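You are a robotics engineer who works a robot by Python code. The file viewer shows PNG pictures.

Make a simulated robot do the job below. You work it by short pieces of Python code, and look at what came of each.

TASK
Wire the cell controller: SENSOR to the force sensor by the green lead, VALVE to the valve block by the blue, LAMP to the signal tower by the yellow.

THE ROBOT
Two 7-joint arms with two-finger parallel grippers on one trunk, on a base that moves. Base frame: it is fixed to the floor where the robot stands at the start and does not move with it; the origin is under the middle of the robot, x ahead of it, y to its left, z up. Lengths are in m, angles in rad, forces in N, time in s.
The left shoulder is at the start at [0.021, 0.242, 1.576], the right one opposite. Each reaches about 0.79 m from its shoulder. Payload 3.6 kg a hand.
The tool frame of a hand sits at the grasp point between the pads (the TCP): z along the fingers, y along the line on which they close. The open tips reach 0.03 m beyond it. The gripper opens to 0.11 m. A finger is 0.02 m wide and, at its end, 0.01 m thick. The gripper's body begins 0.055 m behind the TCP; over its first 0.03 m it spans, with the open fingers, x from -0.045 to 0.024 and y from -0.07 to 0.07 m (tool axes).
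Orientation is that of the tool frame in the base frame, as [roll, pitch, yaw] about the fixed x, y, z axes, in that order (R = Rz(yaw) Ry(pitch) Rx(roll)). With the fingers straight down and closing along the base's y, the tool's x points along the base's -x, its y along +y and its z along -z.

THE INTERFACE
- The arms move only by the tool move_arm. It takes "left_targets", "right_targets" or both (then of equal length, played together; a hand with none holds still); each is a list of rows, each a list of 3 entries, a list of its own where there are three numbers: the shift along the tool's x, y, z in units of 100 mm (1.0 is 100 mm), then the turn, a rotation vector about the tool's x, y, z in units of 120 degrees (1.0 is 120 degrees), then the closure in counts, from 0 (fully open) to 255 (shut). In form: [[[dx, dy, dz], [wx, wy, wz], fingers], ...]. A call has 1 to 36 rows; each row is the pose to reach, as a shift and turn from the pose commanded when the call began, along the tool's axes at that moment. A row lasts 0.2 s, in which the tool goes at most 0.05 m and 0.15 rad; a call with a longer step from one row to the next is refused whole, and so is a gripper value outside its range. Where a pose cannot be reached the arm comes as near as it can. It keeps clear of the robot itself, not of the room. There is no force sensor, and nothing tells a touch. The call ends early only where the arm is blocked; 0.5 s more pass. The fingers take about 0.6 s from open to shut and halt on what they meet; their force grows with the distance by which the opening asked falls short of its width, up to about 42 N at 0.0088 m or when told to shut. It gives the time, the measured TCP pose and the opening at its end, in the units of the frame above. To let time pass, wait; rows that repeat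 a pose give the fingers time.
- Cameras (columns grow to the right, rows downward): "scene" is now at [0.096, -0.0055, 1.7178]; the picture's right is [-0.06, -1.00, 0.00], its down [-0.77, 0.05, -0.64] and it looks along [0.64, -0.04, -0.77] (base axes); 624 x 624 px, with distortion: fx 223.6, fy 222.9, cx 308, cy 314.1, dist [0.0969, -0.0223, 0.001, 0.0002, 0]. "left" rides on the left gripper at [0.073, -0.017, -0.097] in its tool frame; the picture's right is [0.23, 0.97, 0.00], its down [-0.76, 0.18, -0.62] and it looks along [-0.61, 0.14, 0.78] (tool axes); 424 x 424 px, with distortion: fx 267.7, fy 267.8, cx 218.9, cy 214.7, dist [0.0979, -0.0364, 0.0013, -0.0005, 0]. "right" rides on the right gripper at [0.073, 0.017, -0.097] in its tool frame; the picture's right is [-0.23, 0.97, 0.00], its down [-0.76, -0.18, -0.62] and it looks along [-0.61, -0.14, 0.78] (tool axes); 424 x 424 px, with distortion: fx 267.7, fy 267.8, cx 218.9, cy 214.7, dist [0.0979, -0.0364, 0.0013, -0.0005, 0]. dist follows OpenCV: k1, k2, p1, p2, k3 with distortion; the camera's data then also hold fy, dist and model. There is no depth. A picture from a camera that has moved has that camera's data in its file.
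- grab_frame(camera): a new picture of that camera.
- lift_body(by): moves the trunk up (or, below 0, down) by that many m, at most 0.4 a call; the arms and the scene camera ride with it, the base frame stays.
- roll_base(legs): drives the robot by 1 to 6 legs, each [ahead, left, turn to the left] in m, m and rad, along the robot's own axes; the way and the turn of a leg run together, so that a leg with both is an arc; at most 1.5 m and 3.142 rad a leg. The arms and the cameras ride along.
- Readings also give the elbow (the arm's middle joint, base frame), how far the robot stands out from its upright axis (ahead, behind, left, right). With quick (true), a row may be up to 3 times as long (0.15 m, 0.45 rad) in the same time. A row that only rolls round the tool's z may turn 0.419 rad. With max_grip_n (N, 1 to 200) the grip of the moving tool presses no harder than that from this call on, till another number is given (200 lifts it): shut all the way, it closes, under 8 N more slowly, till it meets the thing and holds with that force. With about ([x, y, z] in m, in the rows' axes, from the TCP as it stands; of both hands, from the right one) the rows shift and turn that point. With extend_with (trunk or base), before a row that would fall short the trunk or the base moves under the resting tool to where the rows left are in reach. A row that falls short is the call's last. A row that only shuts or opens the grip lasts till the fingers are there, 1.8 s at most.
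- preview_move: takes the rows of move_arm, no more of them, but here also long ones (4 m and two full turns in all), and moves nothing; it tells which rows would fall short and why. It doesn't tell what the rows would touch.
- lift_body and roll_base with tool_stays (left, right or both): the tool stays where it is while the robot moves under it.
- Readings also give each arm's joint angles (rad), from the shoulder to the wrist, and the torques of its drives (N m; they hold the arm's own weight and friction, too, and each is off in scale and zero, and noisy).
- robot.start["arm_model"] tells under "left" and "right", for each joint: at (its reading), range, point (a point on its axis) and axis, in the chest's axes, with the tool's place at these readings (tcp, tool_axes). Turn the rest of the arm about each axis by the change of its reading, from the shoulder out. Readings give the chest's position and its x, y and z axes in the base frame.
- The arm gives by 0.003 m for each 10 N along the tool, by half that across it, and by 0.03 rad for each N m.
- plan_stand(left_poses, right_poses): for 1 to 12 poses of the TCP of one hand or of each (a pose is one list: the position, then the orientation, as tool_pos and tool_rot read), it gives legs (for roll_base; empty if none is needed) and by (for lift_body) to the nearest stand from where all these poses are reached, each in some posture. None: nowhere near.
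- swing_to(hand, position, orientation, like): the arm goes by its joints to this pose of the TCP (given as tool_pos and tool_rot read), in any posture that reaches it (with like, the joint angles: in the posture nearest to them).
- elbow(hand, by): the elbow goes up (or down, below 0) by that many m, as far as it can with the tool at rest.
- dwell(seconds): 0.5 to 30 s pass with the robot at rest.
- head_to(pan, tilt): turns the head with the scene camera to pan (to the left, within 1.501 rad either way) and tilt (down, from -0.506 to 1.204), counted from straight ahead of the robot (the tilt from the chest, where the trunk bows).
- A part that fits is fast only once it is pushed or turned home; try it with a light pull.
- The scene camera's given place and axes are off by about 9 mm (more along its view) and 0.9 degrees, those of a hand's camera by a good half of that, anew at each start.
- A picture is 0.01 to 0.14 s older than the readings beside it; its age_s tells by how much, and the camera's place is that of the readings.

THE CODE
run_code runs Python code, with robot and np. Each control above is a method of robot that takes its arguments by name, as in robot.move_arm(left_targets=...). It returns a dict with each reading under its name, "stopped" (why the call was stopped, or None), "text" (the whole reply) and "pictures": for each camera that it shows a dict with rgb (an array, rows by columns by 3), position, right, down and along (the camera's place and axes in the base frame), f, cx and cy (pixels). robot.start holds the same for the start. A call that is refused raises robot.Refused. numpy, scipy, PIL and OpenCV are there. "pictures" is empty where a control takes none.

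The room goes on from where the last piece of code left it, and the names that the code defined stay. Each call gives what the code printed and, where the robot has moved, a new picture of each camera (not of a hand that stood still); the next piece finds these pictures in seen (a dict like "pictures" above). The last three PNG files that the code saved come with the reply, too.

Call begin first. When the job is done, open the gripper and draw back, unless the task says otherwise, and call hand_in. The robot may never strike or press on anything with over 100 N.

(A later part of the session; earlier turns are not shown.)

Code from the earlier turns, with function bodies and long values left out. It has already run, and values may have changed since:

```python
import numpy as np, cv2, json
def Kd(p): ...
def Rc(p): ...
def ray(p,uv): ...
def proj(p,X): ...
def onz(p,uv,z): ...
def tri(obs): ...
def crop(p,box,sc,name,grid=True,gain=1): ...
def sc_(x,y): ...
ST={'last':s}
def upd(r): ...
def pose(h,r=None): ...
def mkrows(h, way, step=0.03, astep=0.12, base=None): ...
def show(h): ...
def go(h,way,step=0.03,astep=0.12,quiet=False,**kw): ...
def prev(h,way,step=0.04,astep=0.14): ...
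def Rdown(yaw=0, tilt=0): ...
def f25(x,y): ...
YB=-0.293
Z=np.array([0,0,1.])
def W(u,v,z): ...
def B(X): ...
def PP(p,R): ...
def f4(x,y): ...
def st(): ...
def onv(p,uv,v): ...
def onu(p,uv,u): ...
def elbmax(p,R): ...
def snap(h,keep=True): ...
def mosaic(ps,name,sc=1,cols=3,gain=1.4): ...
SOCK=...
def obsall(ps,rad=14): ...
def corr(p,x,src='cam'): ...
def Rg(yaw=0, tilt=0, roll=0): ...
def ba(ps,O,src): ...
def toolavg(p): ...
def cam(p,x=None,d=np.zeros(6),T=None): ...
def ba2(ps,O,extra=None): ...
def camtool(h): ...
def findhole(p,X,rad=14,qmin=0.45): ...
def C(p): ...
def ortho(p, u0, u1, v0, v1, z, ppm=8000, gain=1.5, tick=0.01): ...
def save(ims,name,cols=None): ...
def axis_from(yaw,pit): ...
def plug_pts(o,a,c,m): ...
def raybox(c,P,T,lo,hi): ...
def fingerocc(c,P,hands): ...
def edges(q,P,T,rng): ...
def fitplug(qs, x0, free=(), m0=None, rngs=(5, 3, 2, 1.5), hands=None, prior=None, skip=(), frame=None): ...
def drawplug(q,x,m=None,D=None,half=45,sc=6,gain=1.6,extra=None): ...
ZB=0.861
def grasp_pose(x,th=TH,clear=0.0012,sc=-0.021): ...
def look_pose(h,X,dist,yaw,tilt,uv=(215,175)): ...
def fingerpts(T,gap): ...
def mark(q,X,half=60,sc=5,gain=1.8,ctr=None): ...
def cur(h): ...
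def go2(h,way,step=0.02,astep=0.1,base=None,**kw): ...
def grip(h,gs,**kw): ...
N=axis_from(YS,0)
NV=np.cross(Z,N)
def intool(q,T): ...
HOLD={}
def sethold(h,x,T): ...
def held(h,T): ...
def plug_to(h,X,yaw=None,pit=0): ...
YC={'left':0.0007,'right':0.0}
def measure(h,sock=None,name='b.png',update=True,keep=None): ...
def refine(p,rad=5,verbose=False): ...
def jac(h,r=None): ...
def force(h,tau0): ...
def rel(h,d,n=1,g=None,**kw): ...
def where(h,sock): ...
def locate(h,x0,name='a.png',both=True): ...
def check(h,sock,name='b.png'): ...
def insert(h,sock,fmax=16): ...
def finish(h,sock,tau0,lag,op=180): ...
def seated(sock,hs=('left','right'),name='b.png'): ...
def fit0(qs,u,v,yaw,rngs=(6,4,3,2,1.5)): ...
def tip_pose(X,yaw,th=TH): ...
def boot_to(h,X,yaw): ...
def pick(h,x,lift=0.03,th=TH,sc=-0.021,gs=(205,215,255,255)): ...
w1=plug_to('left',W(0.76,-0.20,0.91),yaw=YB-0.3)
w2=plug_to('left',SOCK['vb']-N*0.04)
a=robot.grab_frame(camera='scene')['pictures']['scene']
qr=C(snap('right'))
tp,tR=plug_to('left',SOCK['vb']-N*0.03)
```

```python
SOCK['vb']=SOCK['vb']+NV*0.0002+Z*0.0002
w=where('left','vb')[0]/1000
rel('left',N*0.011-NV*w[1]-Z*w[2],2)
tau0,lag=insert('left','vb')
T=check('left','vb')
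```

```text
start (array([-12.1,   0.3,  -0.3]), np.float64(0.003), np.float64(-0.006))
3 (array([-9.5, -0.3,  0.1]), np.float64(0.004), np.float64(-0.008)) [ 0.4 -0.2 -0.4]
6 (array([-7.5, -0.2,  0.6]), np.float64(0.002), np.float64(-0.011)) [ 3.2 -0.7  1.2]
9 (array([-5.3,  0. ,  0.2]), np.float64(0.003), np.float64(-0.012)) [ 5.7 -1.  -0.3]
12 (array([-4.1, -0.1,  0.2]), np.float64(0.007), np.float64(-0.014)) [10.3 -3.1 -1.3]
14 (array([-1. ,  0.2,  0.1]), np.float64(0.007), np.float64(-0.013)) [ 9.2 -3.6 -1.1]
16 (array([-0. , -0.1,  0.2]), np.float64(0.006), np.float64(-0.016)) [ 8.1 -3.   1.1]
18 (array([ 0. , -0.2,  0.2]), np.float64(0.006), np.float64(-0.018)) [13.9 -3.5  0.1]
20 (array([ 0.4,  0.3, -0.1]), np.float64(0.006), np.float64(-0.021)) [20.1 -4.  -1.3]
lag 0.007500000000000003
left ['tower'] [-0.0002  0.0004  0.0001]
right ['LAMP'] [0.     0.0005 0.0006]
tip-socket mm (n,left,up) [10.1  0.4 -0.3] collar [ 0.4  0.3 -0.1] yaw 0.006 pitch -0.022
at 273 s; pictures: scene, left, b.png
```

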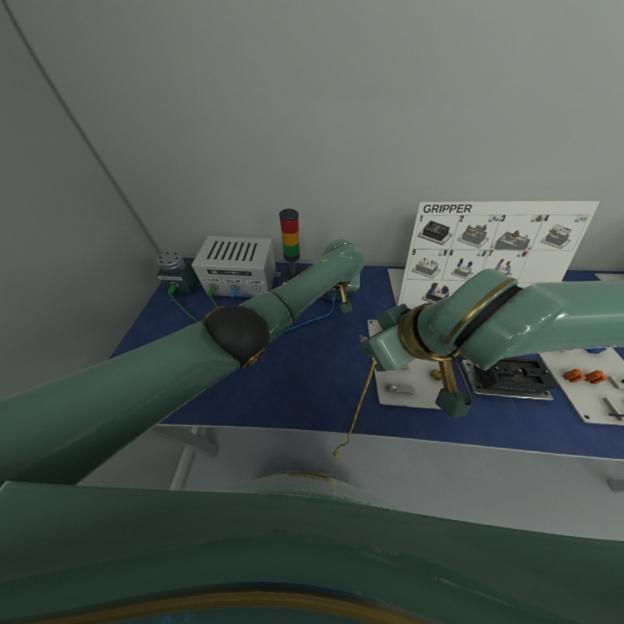

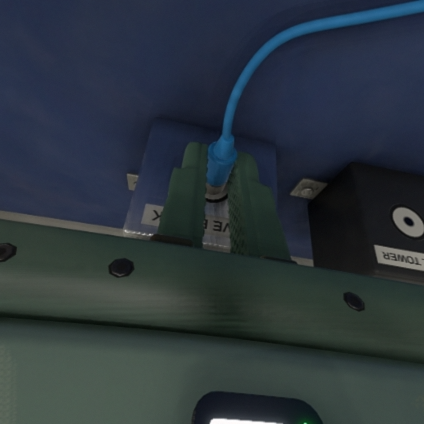

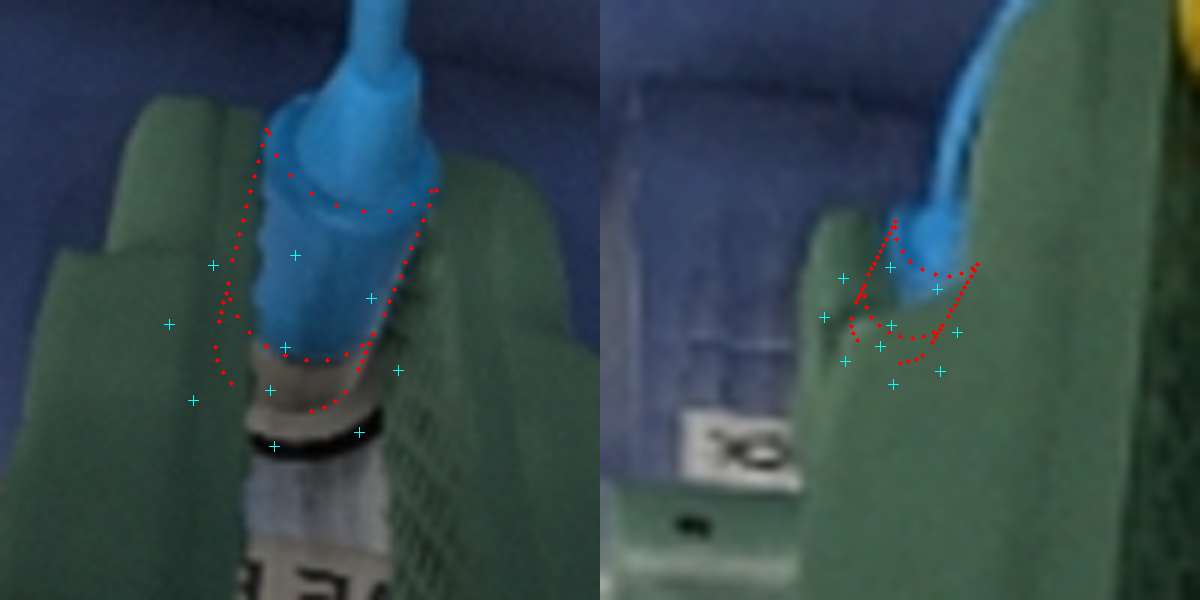

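```python
finish('left','vb',tau0,lag)
go2('left',[(W(0.78,-0.16,0.98),Rg(-0.2,0.4),0)])
seated('vb',hs=('left',))
go2('left',[(W(0.74,0.0,1.02),Rg(-0.5,0.3))],step=0.025);st()
q1=C(snap('left'))
go2('left',[(W(0.76,0.17,1.0),Rg(-1.15,0.5))],step=0.025);st()
a=robot.grab_frame(camera='scene')['pictures']['scene']
save([crop(a,(150,260,390,470),4,None,gain=1.6)],'a.png');crop(q1,(60,0,424,260),3,'c.png',gain=1.7);
```

```text
pull (array([ 0.2,  0.1, -0. ]), np.float64(0.006), np.float64(-0.003)) [-2.7 -1.3 -0.4]
push (array([0.1, 0.1, 0. ]), np.float64(0.005), np.float64(-0.015)) [14.3 -4.  -1.4]
rest (array([ 0.5,  0.5, -0.2]), np.float64(0.004), np.float64(-0.011)) [ 6.7 -2.7 -1.7]
gap 0.0321 [14.97, -3.64, 3.3, 4.79, 0.06, 0.18, -0.31]
vb collar mm [0.2 0.3 0.2] -0.002 -0.014 0.3
left B [ 0.7385 -0.0003  1.0214] elbowB [0.4778 0.1348 1.0368] q [0.555, 0.248, -0.33, 1.92, 1.539, -2.592, 1.08] gap 0.1101
right B [ 0.5979 -0.284   1.0801] elbowB [ 0.543  -0.6187  1.2567] q [1.477, 0.796, -1.599, 2.513, 1.475, -1.642, 1.625] gap 0.0134
base [ 0.2623 -0.1775] -0.297 out [0.52, 0.316, 0.373, 0.507] chest [ 0.2889 -0.1759  1.295 ]
left B [0.7613 0.1727 0.9996] elbowB [0.4611 0.2092 1.059 ] q [0.532, 0.476, 0.105, 1.529, 1.789, -2.34, -0.225] gap 0.1101
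right B [ 0.5977 -0.2837  1.0802] elbowB [ 0.543  -0.6187  1.2567] q [1.477, 0.796, -1.599, 2.513, 1.475, -1.642, 1.625] gap 0.0134
base [ 0.2623 -0.1775] -0.297 out [0.566, 0.316, 0.494, 0.506] chest [ 0.2888 -0.1756  1.295 ]
at 283 s; pictures: scene, left, b.png, a.png, c.png
```

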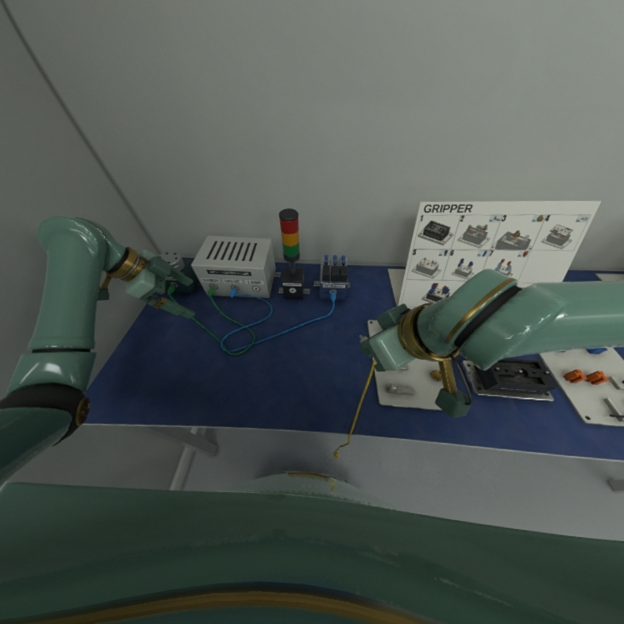

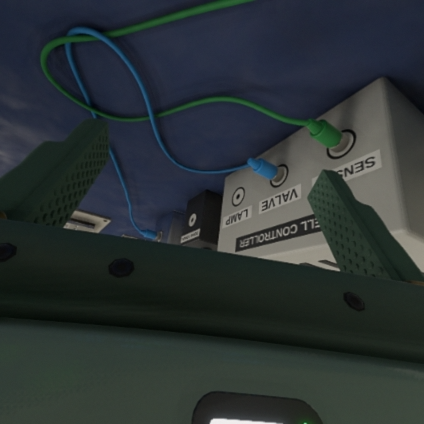

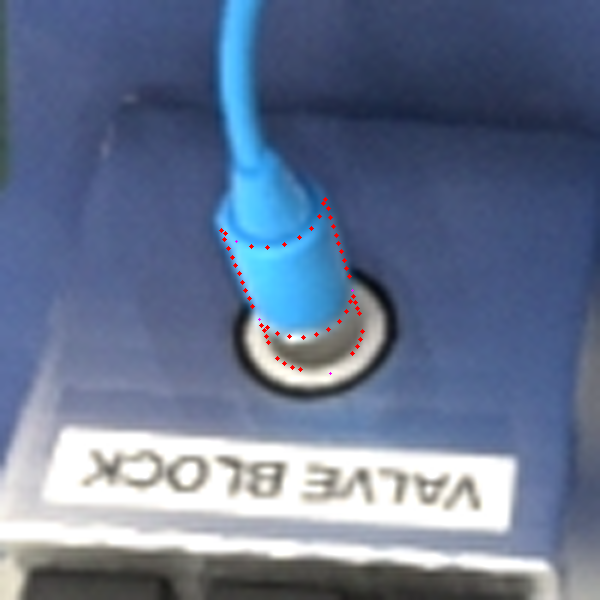

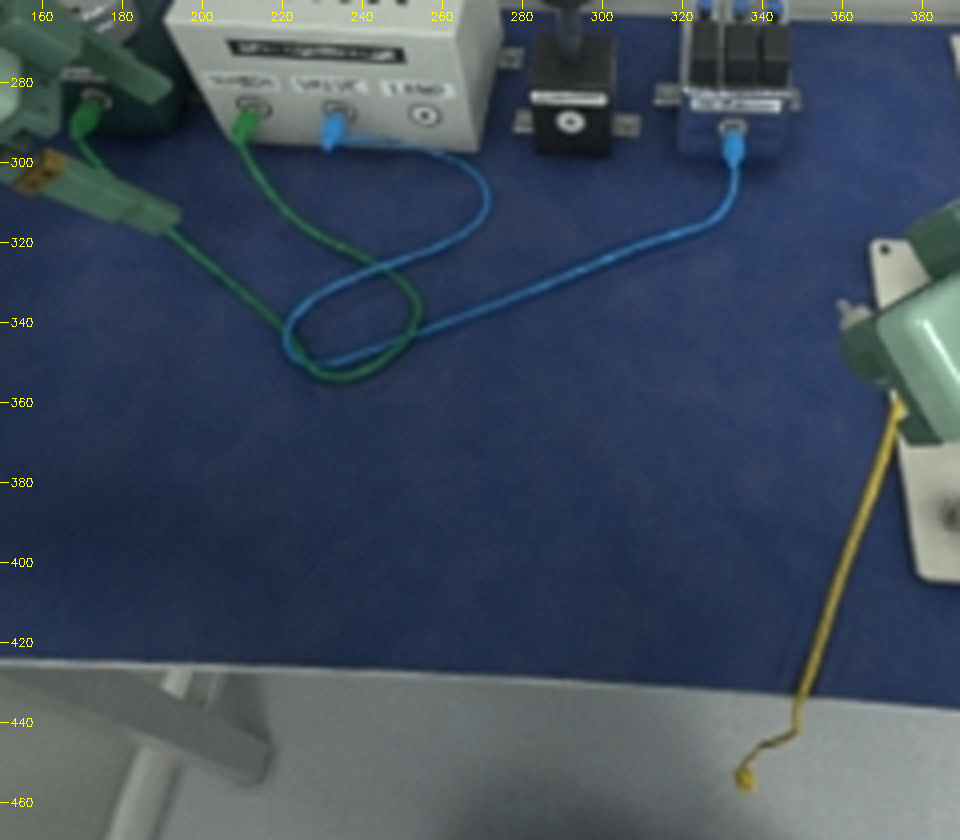

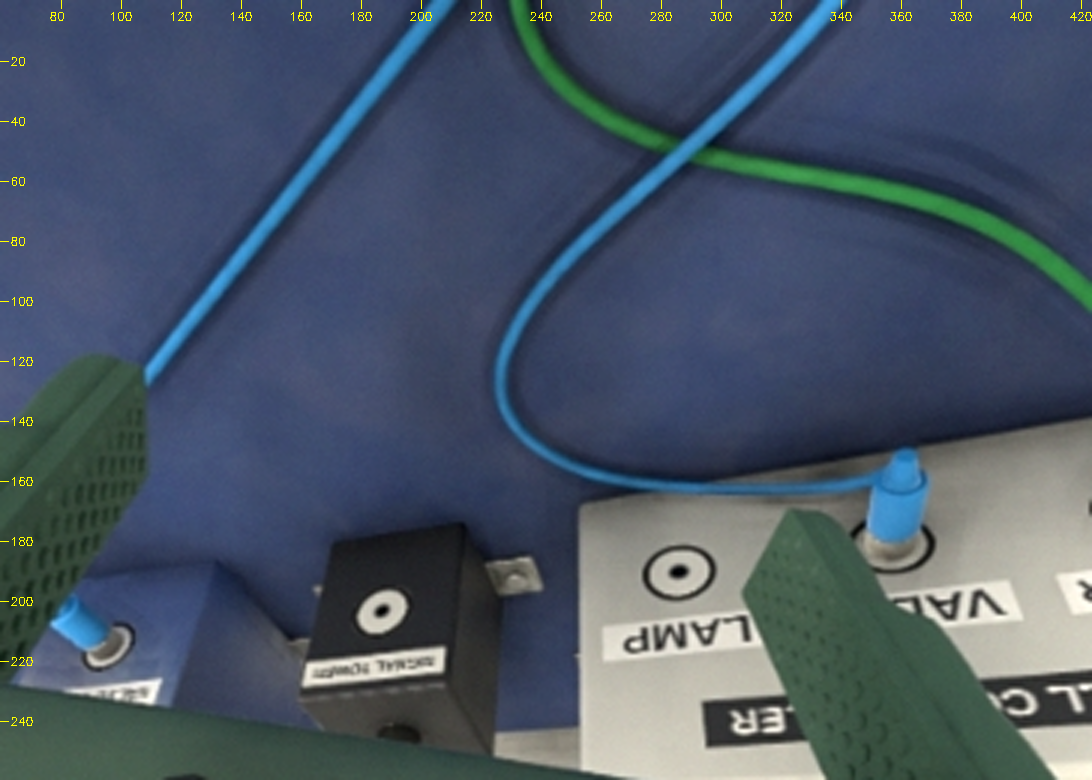

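```python
r=upd(robot.roll_base(legs=[[0,0.06,0]],tool_stays='left'));st()
w1=plug_to('right',W(0.70,-0.16,1.02),yaw=YB+0.4);w2=plug_to('right',W(0.80,-0.10,0.925),yaw=YB+0.3)
prev('right',[w1,w2,plug_to('right',SOCK['tower']+N*0.01)])
go2('right',[w1,w2],step=0.012,astep=0.08);st()
op,oR=look_pose('left',W(0.84,-0.09,0.89),0.31,-1.25,0.6,uv=(220,165));print(B(op),elbmax(op,oR))
```

```text
left B [0.763  0.1738 0.9995] elbowB [0.459  0.2477 1.0484] q [0.52, 0.403, 0.014, 1.634, 1.728, -2.313, -0.106] gap 0.1101
right B [ 0.5983 -0.2212  1.081 ] elbowB [ 0.5455 -0.5627  1.2563] q [1.477, 0.796, -1.599, 2.513, 1.475, -1.642, 1.625] gap 0.0134
base [ 0.2686 -0.1149] -0.295 out [0.566, 0.316, 0.433, 0.505] chest [ 0.2898 -0.114   1.2952]
every row is in reach
left B [0.7622 0.1714 1.0013] elbowB [0.459  0.2477 1.0484] q [0.52, 0.403, 0.014, 1.634, 1.728, -2.313, -0.108] gap 0.1101
right B [ 0.7735 -0.1126  0.9486] elbowB [ 0.5975 -0.3986  1.1798] q [1.269, 0.218, -1.621, 1.473, 1.279, -1.428, 1.487] gap 0.0134
base [ 0.2687 -0.1151] -0.295 out [0.566, 0.316, 0.432, 0.342] chest [ 0.2905 -0.1171  1.2954]
[0.7694 0.0552 0.9888] (0.34, 0.452, 0.157)
at 290 s; pictures: scene, right
```

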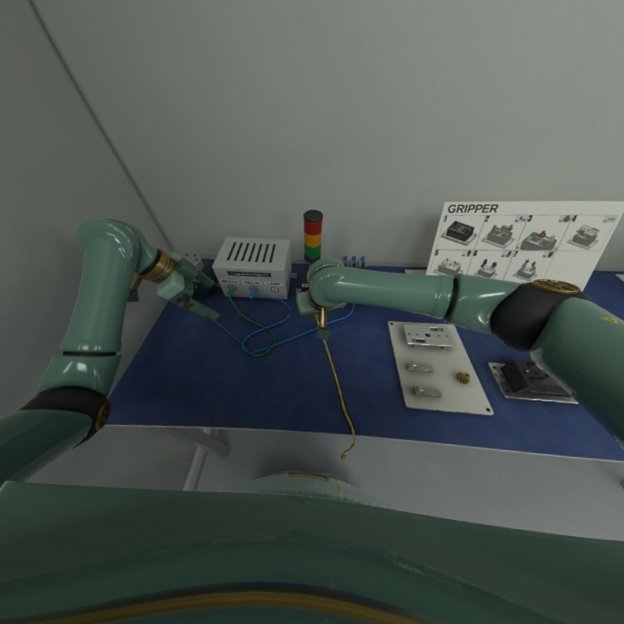

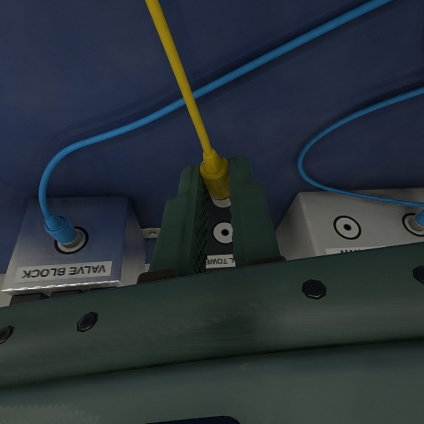

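```python
go2('left',[(op,oR)],step=0.02);print(B(ST['last']['left_elbow']))
T,xw=measure('right',update=False,name='a.png')
tp,tR=plug_to('right',SOCK['tower']-N*0.024)
go2('right',[(tp-N*0.015,tR),(tp,tR)],step=0.01,astep=0.06);st()
T=check('right','tower')
```

```text
[0.4715 0.1806 1.028 ]
right ['LAMP'] [0.     0.0003 0.0003]
left ['LAMP'] [-0.0004 -0.0003  0.    ]
in tool [-0.0173  0.0008  0.034 ] [-0.9185 -0.0039  0.3953] change [ 0.0001 -0.0001  0.0003] e 0.23 gap 0.0134
left B [0.7688 0.058  0.988 ] elbowB [0.4695 0.1821 1.0313] q [0.52, 0.188, -0.086, 1.644, 1.562, -2.199, -0.169] gap 0.1101
right B [ 0.832  -0.0913  0.93  ] elbowB [ 0.596  -0.3218  1.1752] q [1.244, -0.017, -1.576, 1.005, 1.26, -1.393, 1.552] gap 0.0134
base [ 0.2687 -0.1151] -0.295 out [0.588, 0.316, 0.354, 0.301] chest [ 0.2908 -0.1168  1.2951]
right [] [0. 0. 0.]
left ['LAMP'] [-0.0001 -0.     -0.    ]
tip-socket mm (n,left,up) [-14.9   1.1  -0.1] collar [-24.7   1.2  -0.2] yaw -0.004 pitch 0.001
at 295 s; pictures: scene, right, left, a.png, b.png
```

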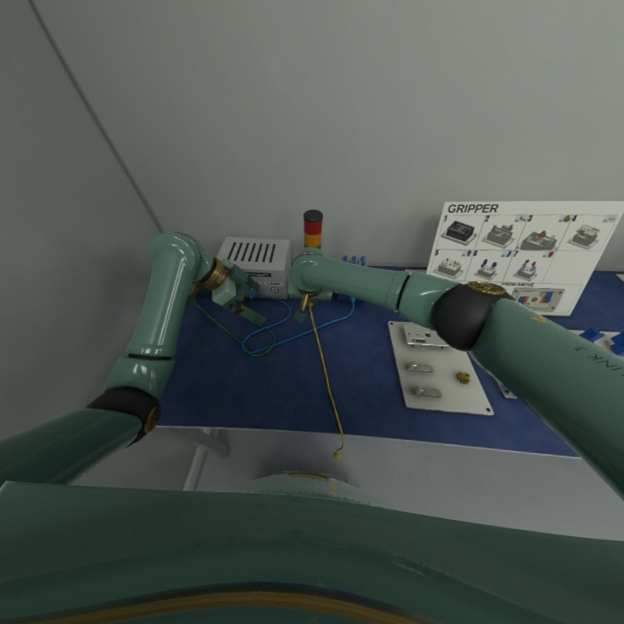

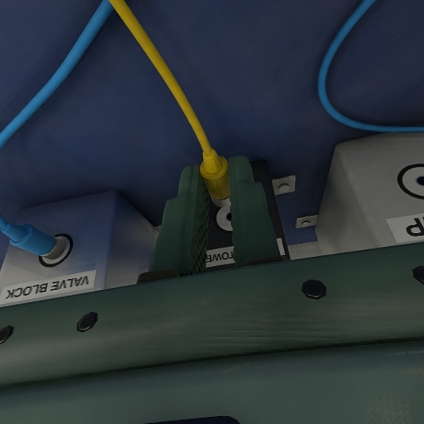

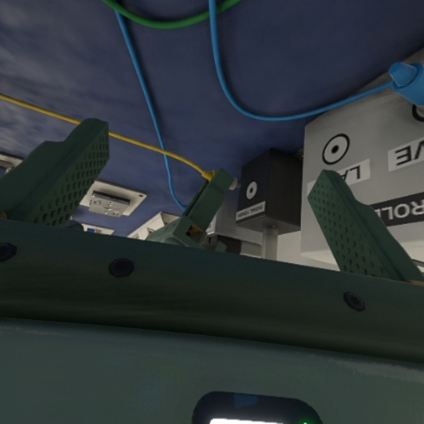

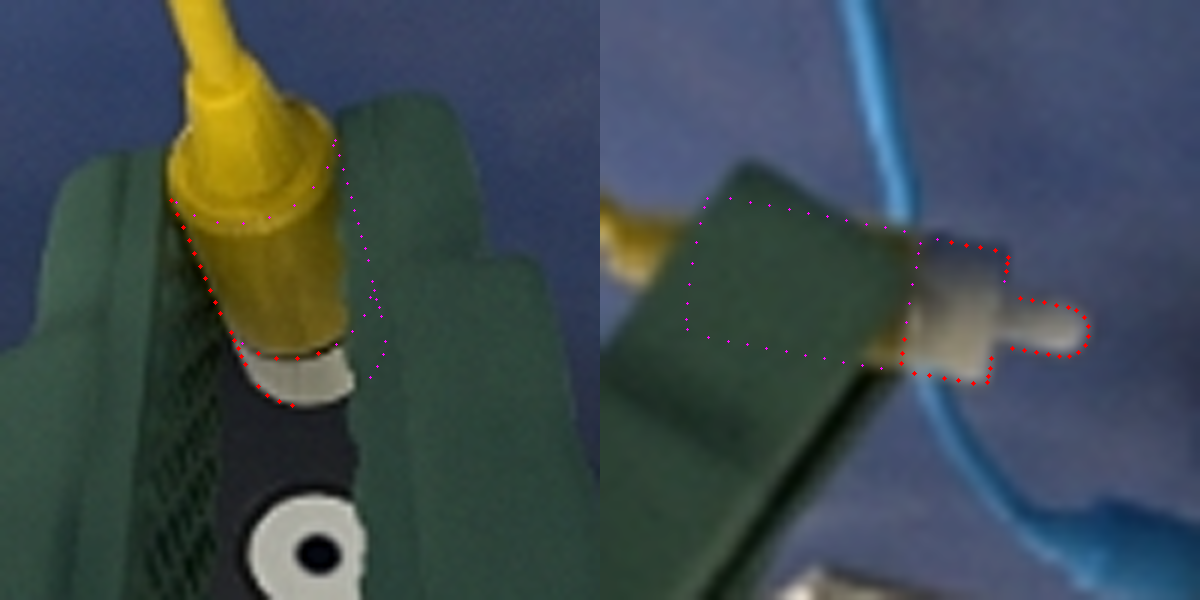

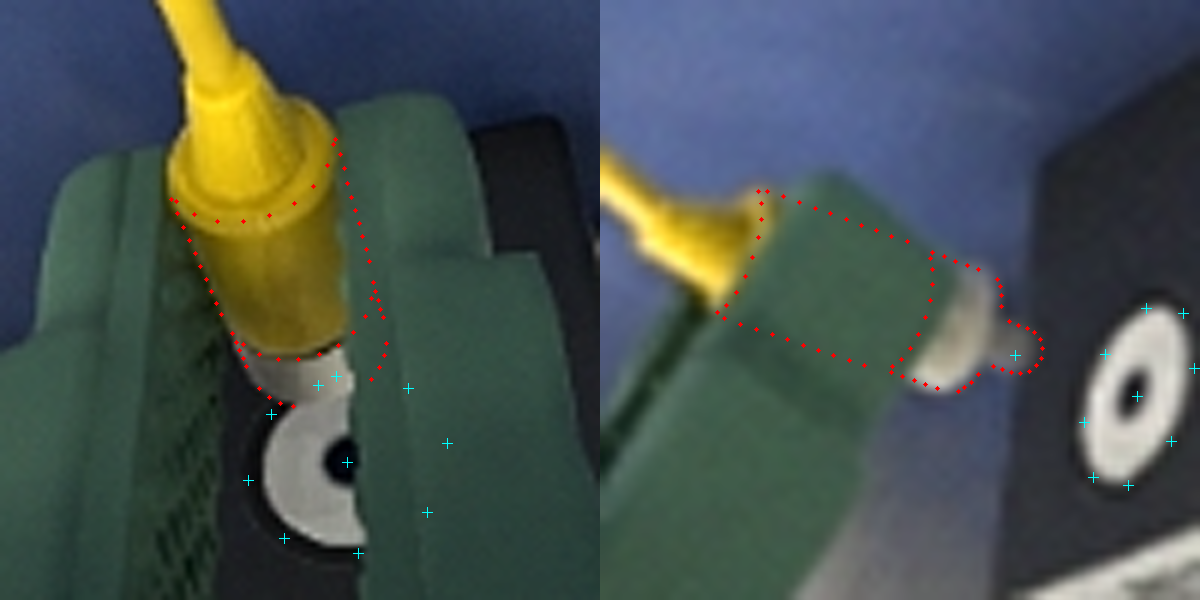

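```python
HOLD['right'][0]=np.array([-0.0173,0.0008,0.0339])
w=where('right','tower')[0]/1000
rel('right',N*0.006-NV*w[1]-Z*w[2],2)
tau0,lag=insert('right','tower')
T=check('right','tower')
```

```text
start (array([-12.4,   0.8,  -0. ]), np.float64(-0.003), np.float64(0.002))
3 (array([-10.3,   0.8,  -1. ]), np.float64(-0.003), np.float64(0.002)) [-0.5 -0.4  0.6]
6 (array([-7.9, -0.2,  0.8]), np.float64(-0.002), np.float64(0.001)) [-0.  -1.7  1. ]
9 (array([-6.4,  1.5,  0.3]), np.float64(-0.002), np.float64(-0.001)) [ 5.1 -0.1 -0.6]
12 (array([-4.4,  0.6,  0.3]), np.float64(-0.003), np.float64(-0.004)) [ 8.7  1.3 -1.1]
14 (array([-2.4,  0.3,  0.2]), np.float64(-0.003), np.float64(-0.004)) [11.   1.9 -2.4]
16 (array([ 0.1, -0.2, -0.4]), np.float64(-0.003), np.float64(-0.004)) [11.3  1.1 -2.7]
18 (array([0.4, 0.7, 0.1]), np.float64(-0.002), np.float64(-0.008)) [16.3  2.9 -2.9]
lag 0.0052000000000000015
right [] [0. 0. 0.]
left ['LAMP'] [-0.0003  0.0001 -0.0005]
tip-socket mm (n,left,up) [10.2  0.7 -0. ] collar [0.4 0.7 0.1] yaw -0.002 pitch -0.008
at 302 s; pictures: scene, right, b.png
```

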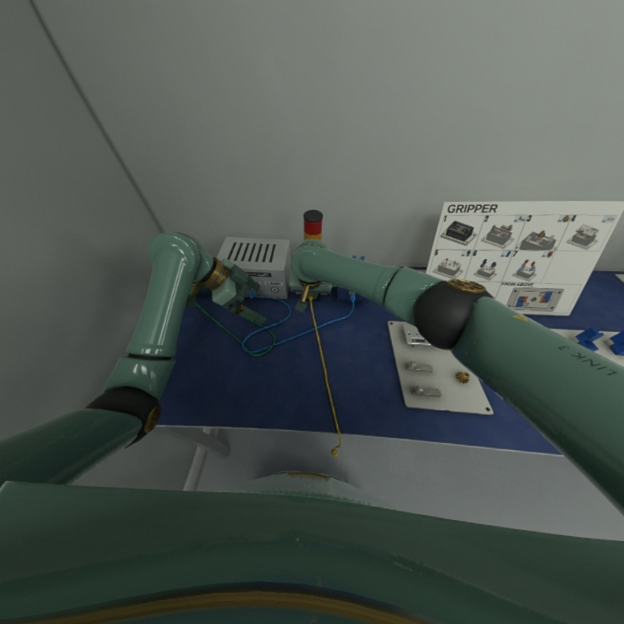

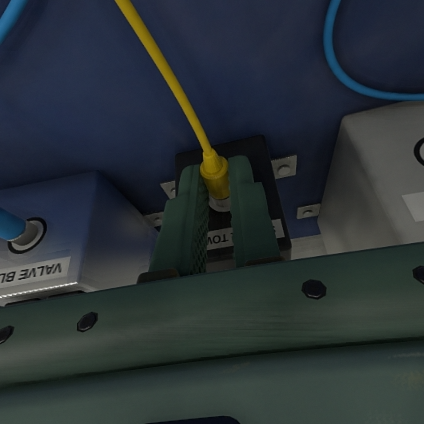

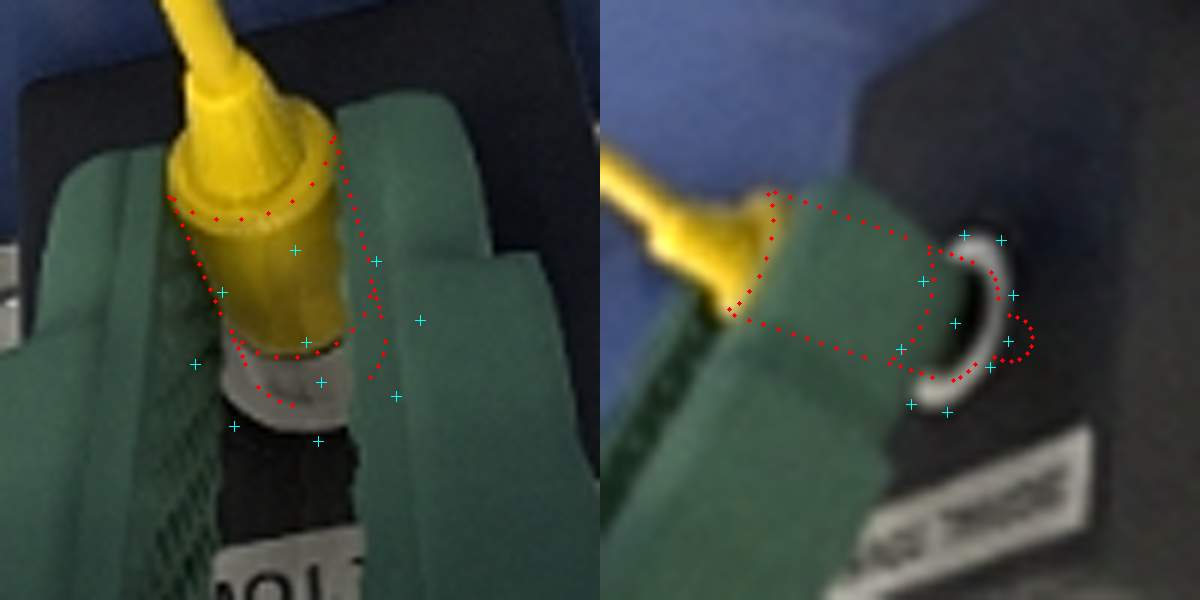

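```python
rel('right',N*0.0015,1);print(where('right','tower'),force('right',tau0))
finish('right','tower',tau0,lag+0.0015)
go2('right',[(W(0.79,-0.13,0.99),Rg(0.1,0.4),80)])
seated('tower',hs=('right','left'))
S4=robot.grab_frame(camera='scene')['pictures']['scene']
for uv in [(338,433),(331,400),(324,365)]: print(B(onz(S4,uv,0.863)))
go2('right',[(W(0.62,-0.17,0.97),Rg(0.1,0.0),180)],step=0.025);st()
qr=C(snap('right'))
save([ortho(qr,0.47,0.72,-0.28,-0.06,0.863,3500,tick=0.02)],'a.png')
```

```text
(array([0.4, 0.7, 0.1]), np.float64(-0.003), np.float64(-0.011)) [18.9  3.4 -3. ]
pull (array([0.2, 0.5, 0.2]), np.float64(0.0), np.float64(0.007)) [-5.1 -2.6 -0.8]
push (array([-0.4,  0.8,  0.4]), np.float64(-0.002), np.float64(-0.007)) [13.1  1.5 -1.7]
rest (array([-0.3,  0.3,  0.2]), np.float64(-0.003), np.float64(-0.0)) [ 5.6  0.8 -2.8]
gap 0.032 [13.69, -1.78, 5.99, 1.36, -0.45, 0.02, 0.01]
tower collar mm [-0.  -0.1  0.1] 0.0 -0.004 0.25
[ 0.506  -0.1645  0.863 ]
[ 0.5753 -0.1469  0.863 ]
[ 0.666 -0.125  0.863]
left B [0.7683 0.0572 0.9868] elbowB [0.4693 0.1807 1.0321] q [0.52, 0.188, -0.084, 1.641, 1.56, -2.196, -0.175] gap 0.1101
right B [ 0.6188 -0.1696  0.9682] elbowB [ 0.5921 -0.4528  1.2055] q [1.335, 0.401, -1.689, 1.941, 1.761, -1.758, 2.019] gap 0.0324
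base [ 0.2687 -0.1151] -0.295 out [0.574, 0.316, 0.353, 0.395] chest [ 0.2896 -0.1166  1.2943]
at 311 s; pictures: scene, right, b.png, a.png
```

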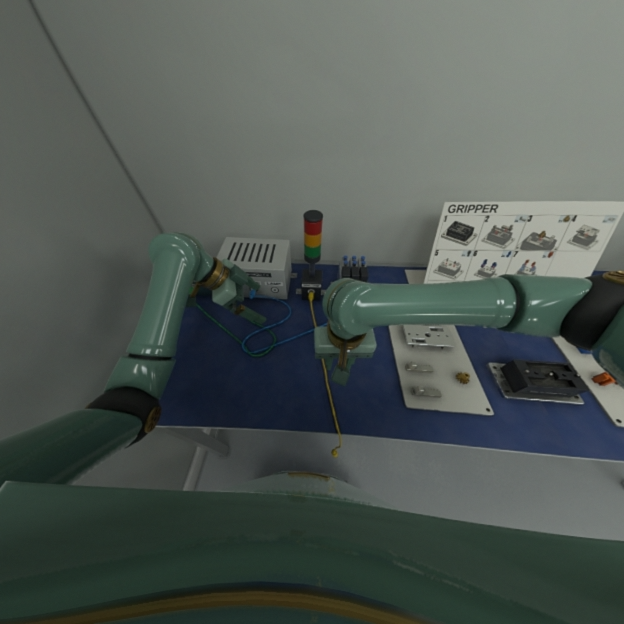

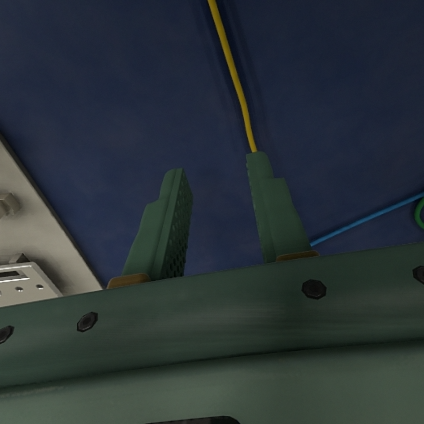

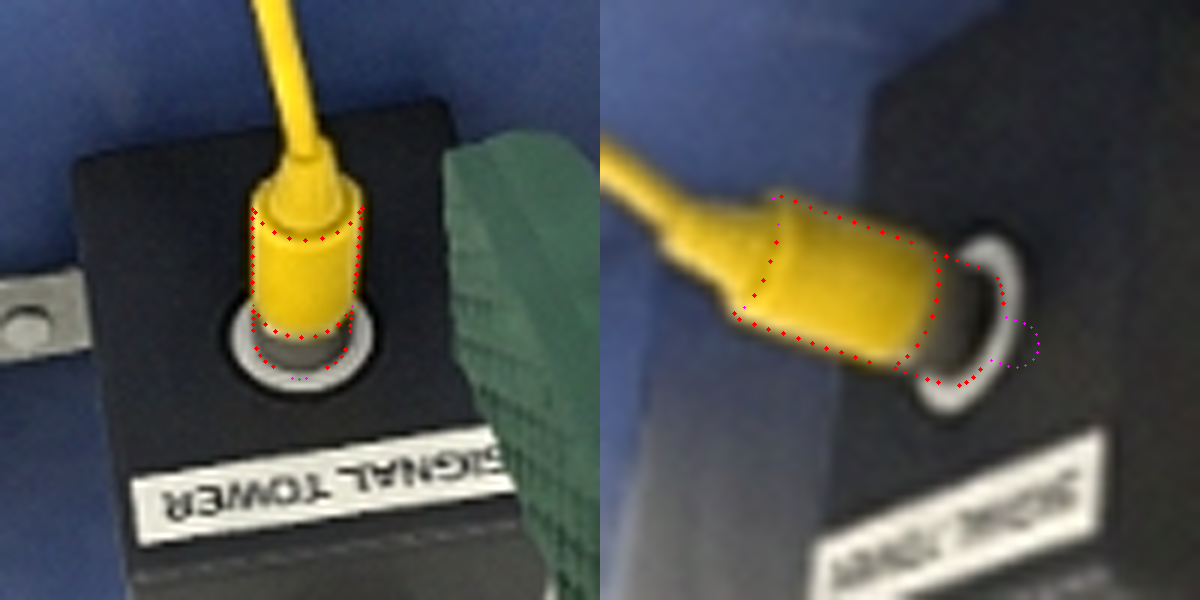

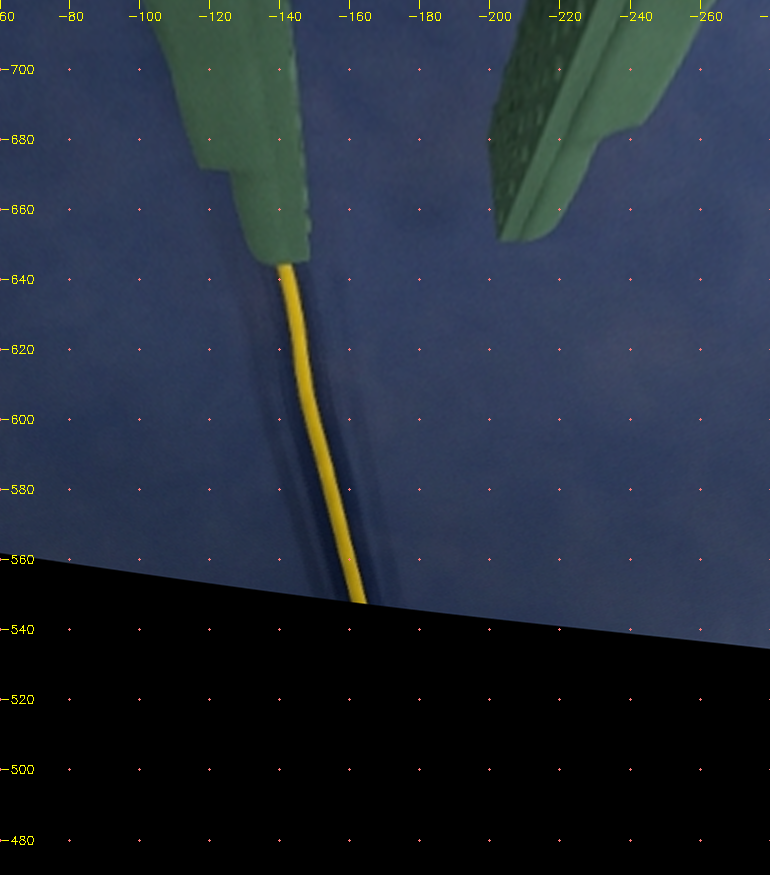

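```python
go2('left',[(W(0.74,0.12,1.02),Rg(-1.25,0.5))],step=0.025)
r=upd(robot.roll_base(legs=[[-0.05,-0.04,0]],tool_stays='both'));st()
def tip0(h,X,yaw,th=0.0):
    R=Rg(yaw,th);return np.array(X)-R.apply([0.0,YC[h],0.03]),R
tp,tR=tip0('right',W(0.518,-0.169,ZB+0.0006),0.22)
prev('right',[(tp+[0,0,0.04],tR),(tp,tR)])
go2('right',[(tp+[0,0,0.06],tR,195),(tp+[0,0,0.03],tR)]);st()
qa=C(snap('right'))
save([ortho(qa,0.47,0.58,-0.22,-0.12,0.864,6000)],'a.png')
```

```text
left B [0.7426 0.1173 1.0213] elbowB [0.4478 0.2016 1.0713] q [0.67, 0.384, -0.059, 1.499, 1.773, -2.365, -0.133] gap 0.1101
right B [ 0.6206 -0.1693  0.9675] elbowB [ 0.5561 -0.448   1.2033] q [1.344, 0.25, -1.646, 1.663, 1.808, -1.754, 1.883] gap 0.0324
base [ 0.2163 -0.1573] -0.292 out [0.596, 0.323, 0.419, 0.347] chest [ 0.2397 -0.1564  1.2941]
every row is in reach
left B [0.7426 0.1176 1.0211] elbowB [0.4478 0.2016 1.0713] q [0.67, 0.384, -0.061, 1.499, 1.773, -2.365, -0.133] gap 0.1101
right B [ 0.5166 -0.1703  0.9217] elbowB [ 0.5391 -0.45    1.1657] q [1.23, 0.269, -1.778, 1.937, 1.611, -1.728, 2.049] gap 0.0264
base [ 0.2165 -0.1573] -0.292 out [0.596, 0.323, 0.419, 0.355] chest [ 0.2398 -0.1562  1.2941]
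at 317 s; pictures: scene, right, left, a.png
```

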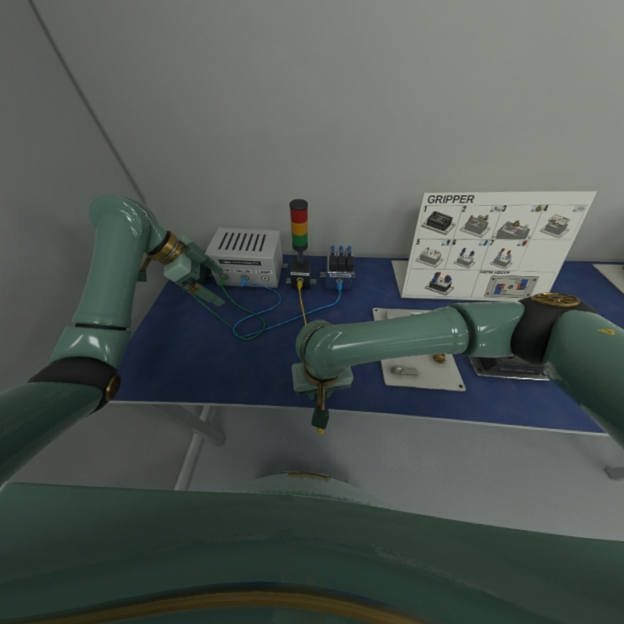

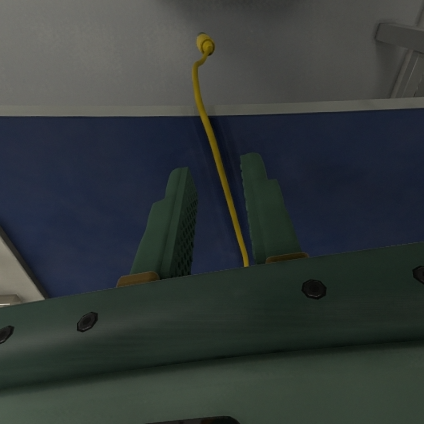

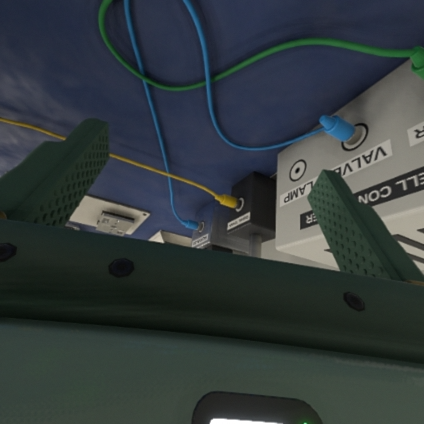

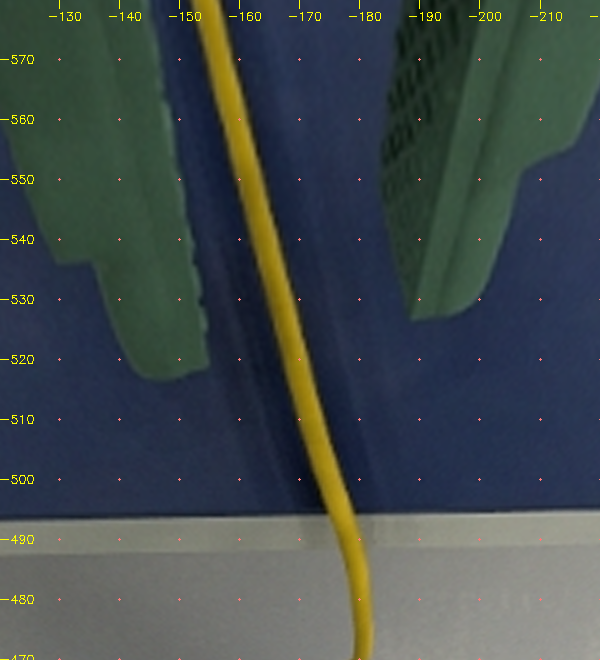

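```python
tp,tR=tip0('right',W(0.516,-0.1703,ZB+0.0004),0.22)
go2('right',[(tp+[0,0,0.004],tR)],step=0.01)
go2('right',[(tp,tR)],step=0.005);print(B(cur('right')[0]-tp))
qb=C(snap('right'))
grip('right',[225,240,251,251])
rel('right',W(0.012,0.003,0.03),3)
qc=C(snap('right'))
mosaic([qa,qb,qc],'a.png',1.3);st()
```

```text
[0.0009 0.001  0.0001]
gap 0.0026 [9.79, -1.15, 8.38, 2.49, -0.1, -0.01, -0.03]
left B [0.7427 0.1177 1.021 ] elbowB [0.4478 0.2016 1.0713] q [0.67, 0.384, -0.059, 1.499, 1.773, -2.365, -0.133] gap 0.1101
right B [ 0.5267 -0.1691  0.9216] elbowB [ 0.5408 -0.4542  1.1656] q [1.23, 0.271, -1.766, 1.906, 1.614, -1.707, 2.014] gap 0.0024
base [ 0.2164 -0.1572] -0.292 out [0.596, 0.323, 0.419, 0.354] chest [ 0.2399 -0.1562  1.2941]
at 321 s; pictures: scene, right, a.png
```

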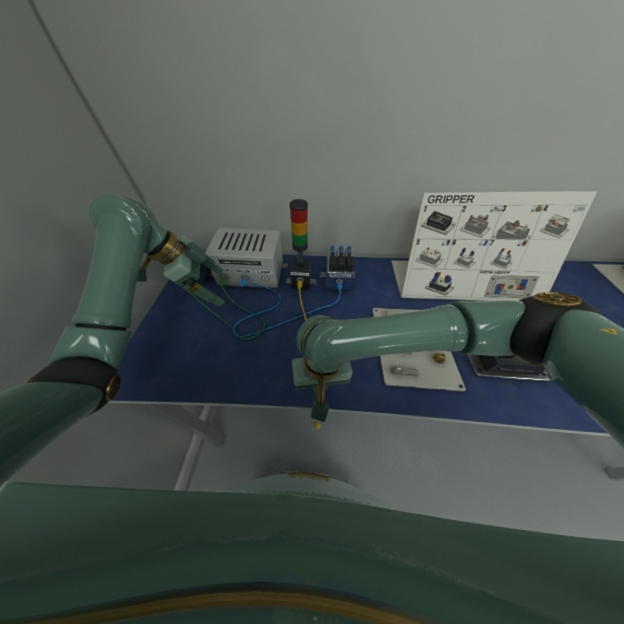

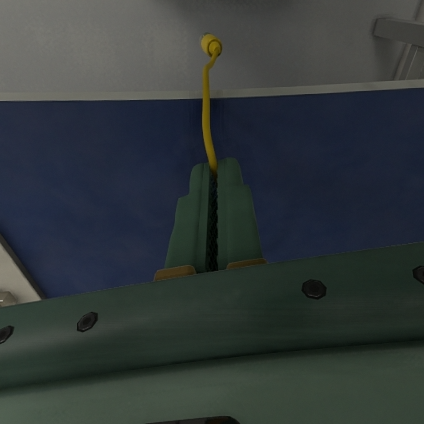

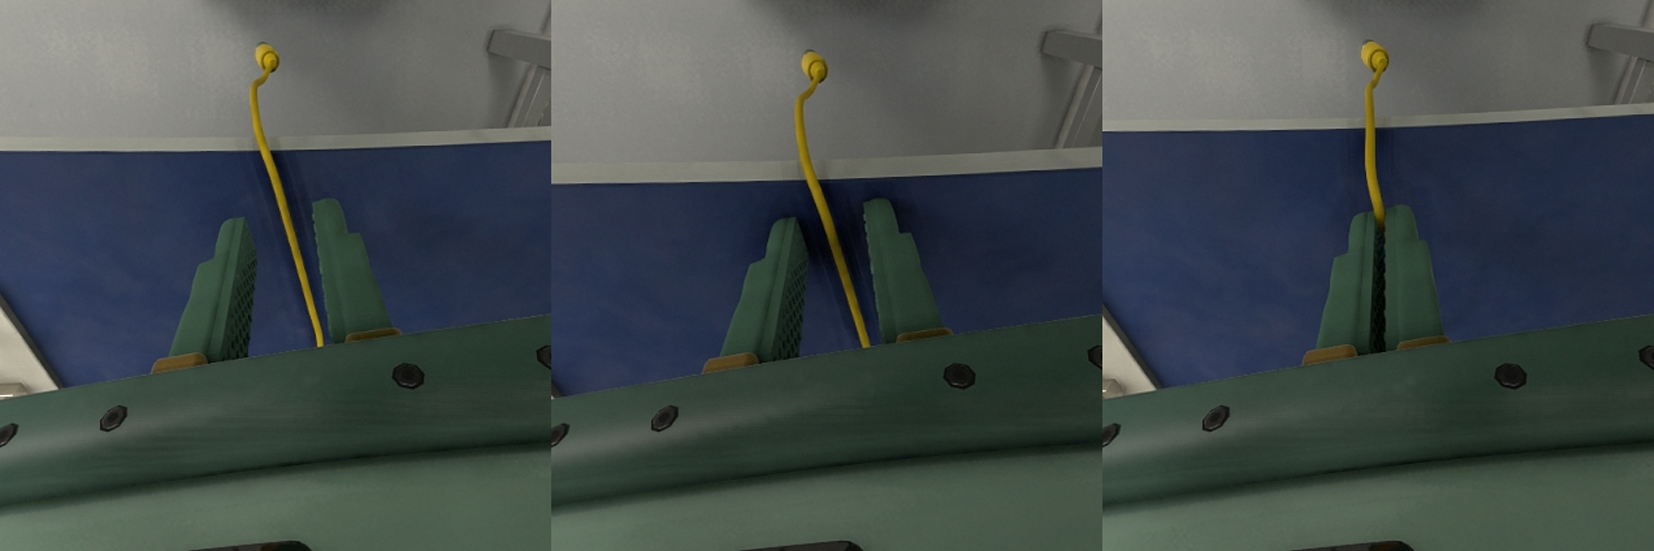

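```python
TB=SOCK['tower']-N*0.043
pts=[W(0.538,-0.166,0.97),W(0.562,-0.16,1.035),W(0.60,-0.15,1.085),W(0.63,-0.14,1.10)]
print([round(float(np.linalg.norm(p-TB)),3) for p in pts])
way=[tip0('right',p,0.22) for p in pts]
prev('right',way)
go2('right',way[:2],step=0.008);a=C(snap('right'))
go2('right',way[2:],step=0.008);st()
b=C(snap('right'));c=robot.grab_frame(camera='scene')['pictures']['scene']
mosaic([a,b],'a.png',1.3,2)
```

```text
[0.32, 0.317, 0.307, 0.292]
every row is in reach
left B [0.7427 0.1177 1.021 ] elbowB [0.4482 0.1979 1.0698] q [0.67, 0.384, -0.059, 1.497, 1.772, -2.365, -0.133] gap 0.1101
right B [ 0.6276 -0.1422  1.1293] elbowB [ 0.574  -0.424   1.3113] q [1.695, 0.18, -1.552, 1.653, 2.26, -1.948, 1.885] gap 0.0021
base [ 0.2165 -0.1573] -0.292 out [0.596, 0.323, 0.419, 0.32] chest [ 0.2408 -0.1564  1.2951]
at 333 s; pictures: scene, right, a.png
```

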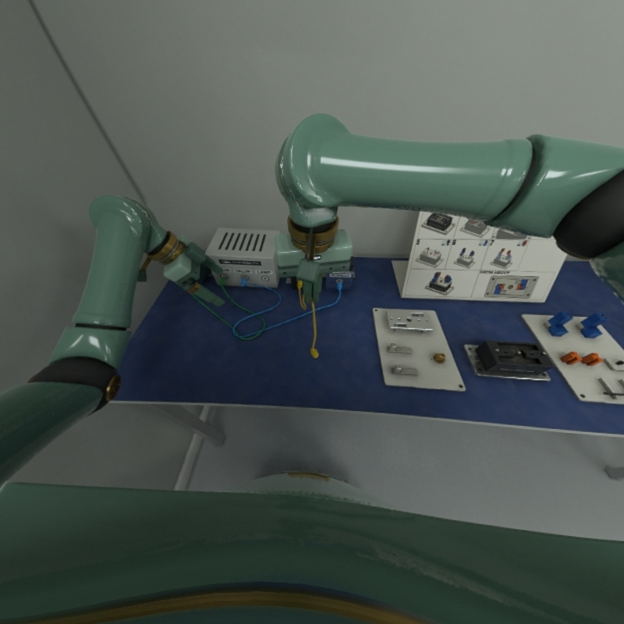

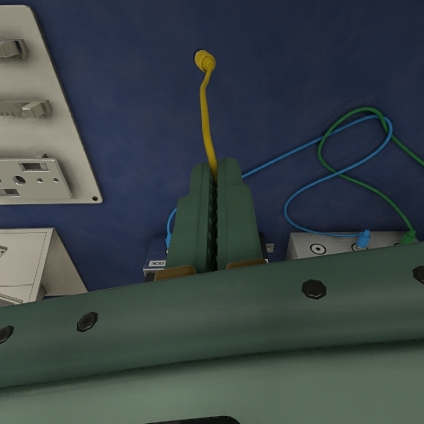

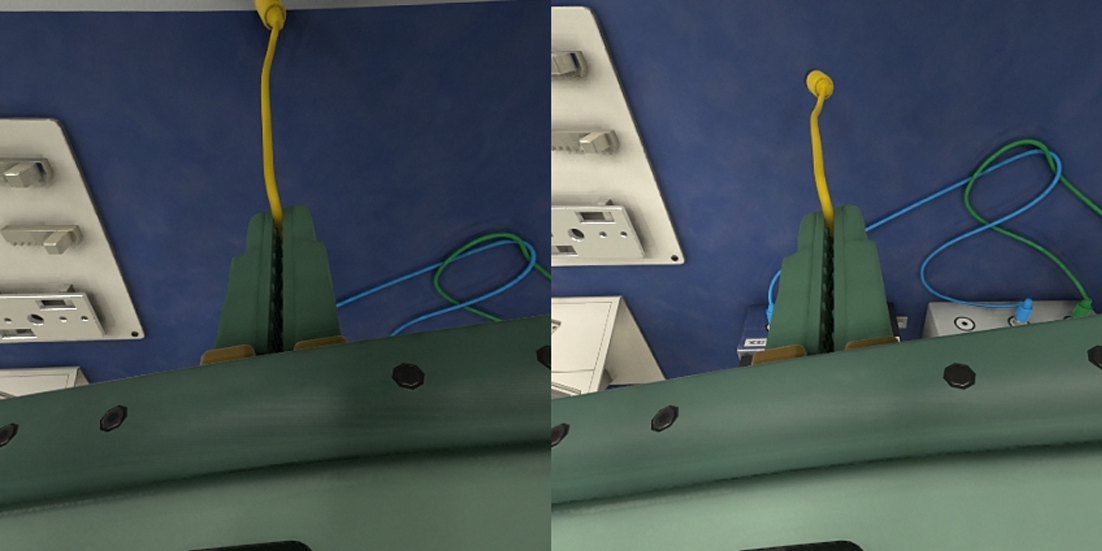

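```python
print(B(tri([(b,(205,61)),(c,(314,353))])[0]))
way=[tip0('right',W(0.66,-0.05,1.10),-0.5),tip0('right',W(0.645,-0.075,1.055),-0.5),tip0('right',W(0.62,-0.12,1.0),-0.55),tip0('right',W(0.59,-0.165,0.93),-0.6),tip0('right',W(0.575,-0.195,0.87),-0.6)]
prev('right',way)
```

```text
[ 0.5935 -0.1443  0.9706]
every row is in reach
at 337 s; pictures: scene
```

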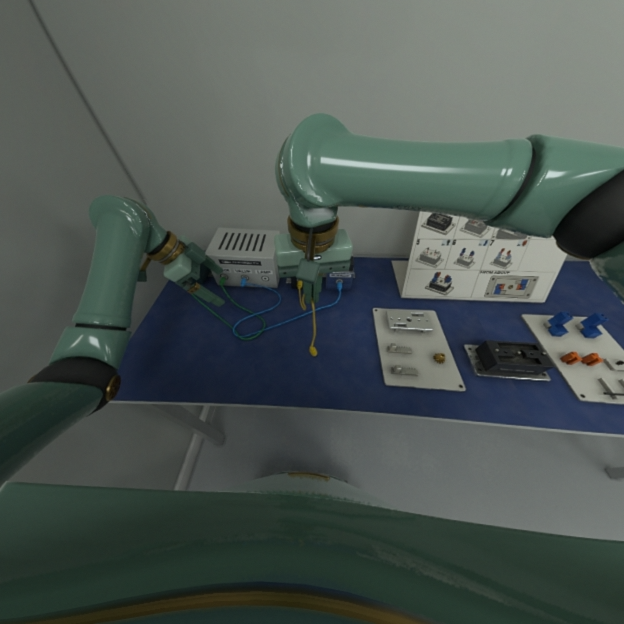

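```python
way=[tip0('right',W(0.658,-0.052,1.055),-0.5),tip0('right',W(0.652,-0.062,1.025),-0.5),tip0('right',W(0.635,-0.10,0.99),-0.55),tip0('right',W(0.605,-0.15,0.93),-0.6),tip0('right',W(0.585,-0.185,0.868),-0.6)]
go2('right',way[:1],step=0.008,astep=0.05)
go2('right',way[1:],step=0.008);st()
c=robot.grab_frame(camera='scene')['pictures']['scene']
save([crop(c,(190,260,390,430),5,None,gain=1.6)],'a.png')
```

```text
left B [0.7427 0.1176 1.0211] elbowB [0.4492 0.2011 1.0717] q [0.672, 0.384, -0.061, 1.499, 1.775, -2.365, -0.131] gap 0.1101
right B [ 0.5836 -0.1859  0.8991] elbowB [ 0.5538 -0.4531  1.2   ] q [1.356, 0.26, -1.908, 1.709, 1.642, -1.443, 2.569] gap 0.0021
base [ 0.2165 -0.1573] -0.292 out [0.596, 0.323, 0.419, 0.359] chest [ 0.2402 -0.1568  1.2936]
at 352 s; pictures: scene, right, a.png
```

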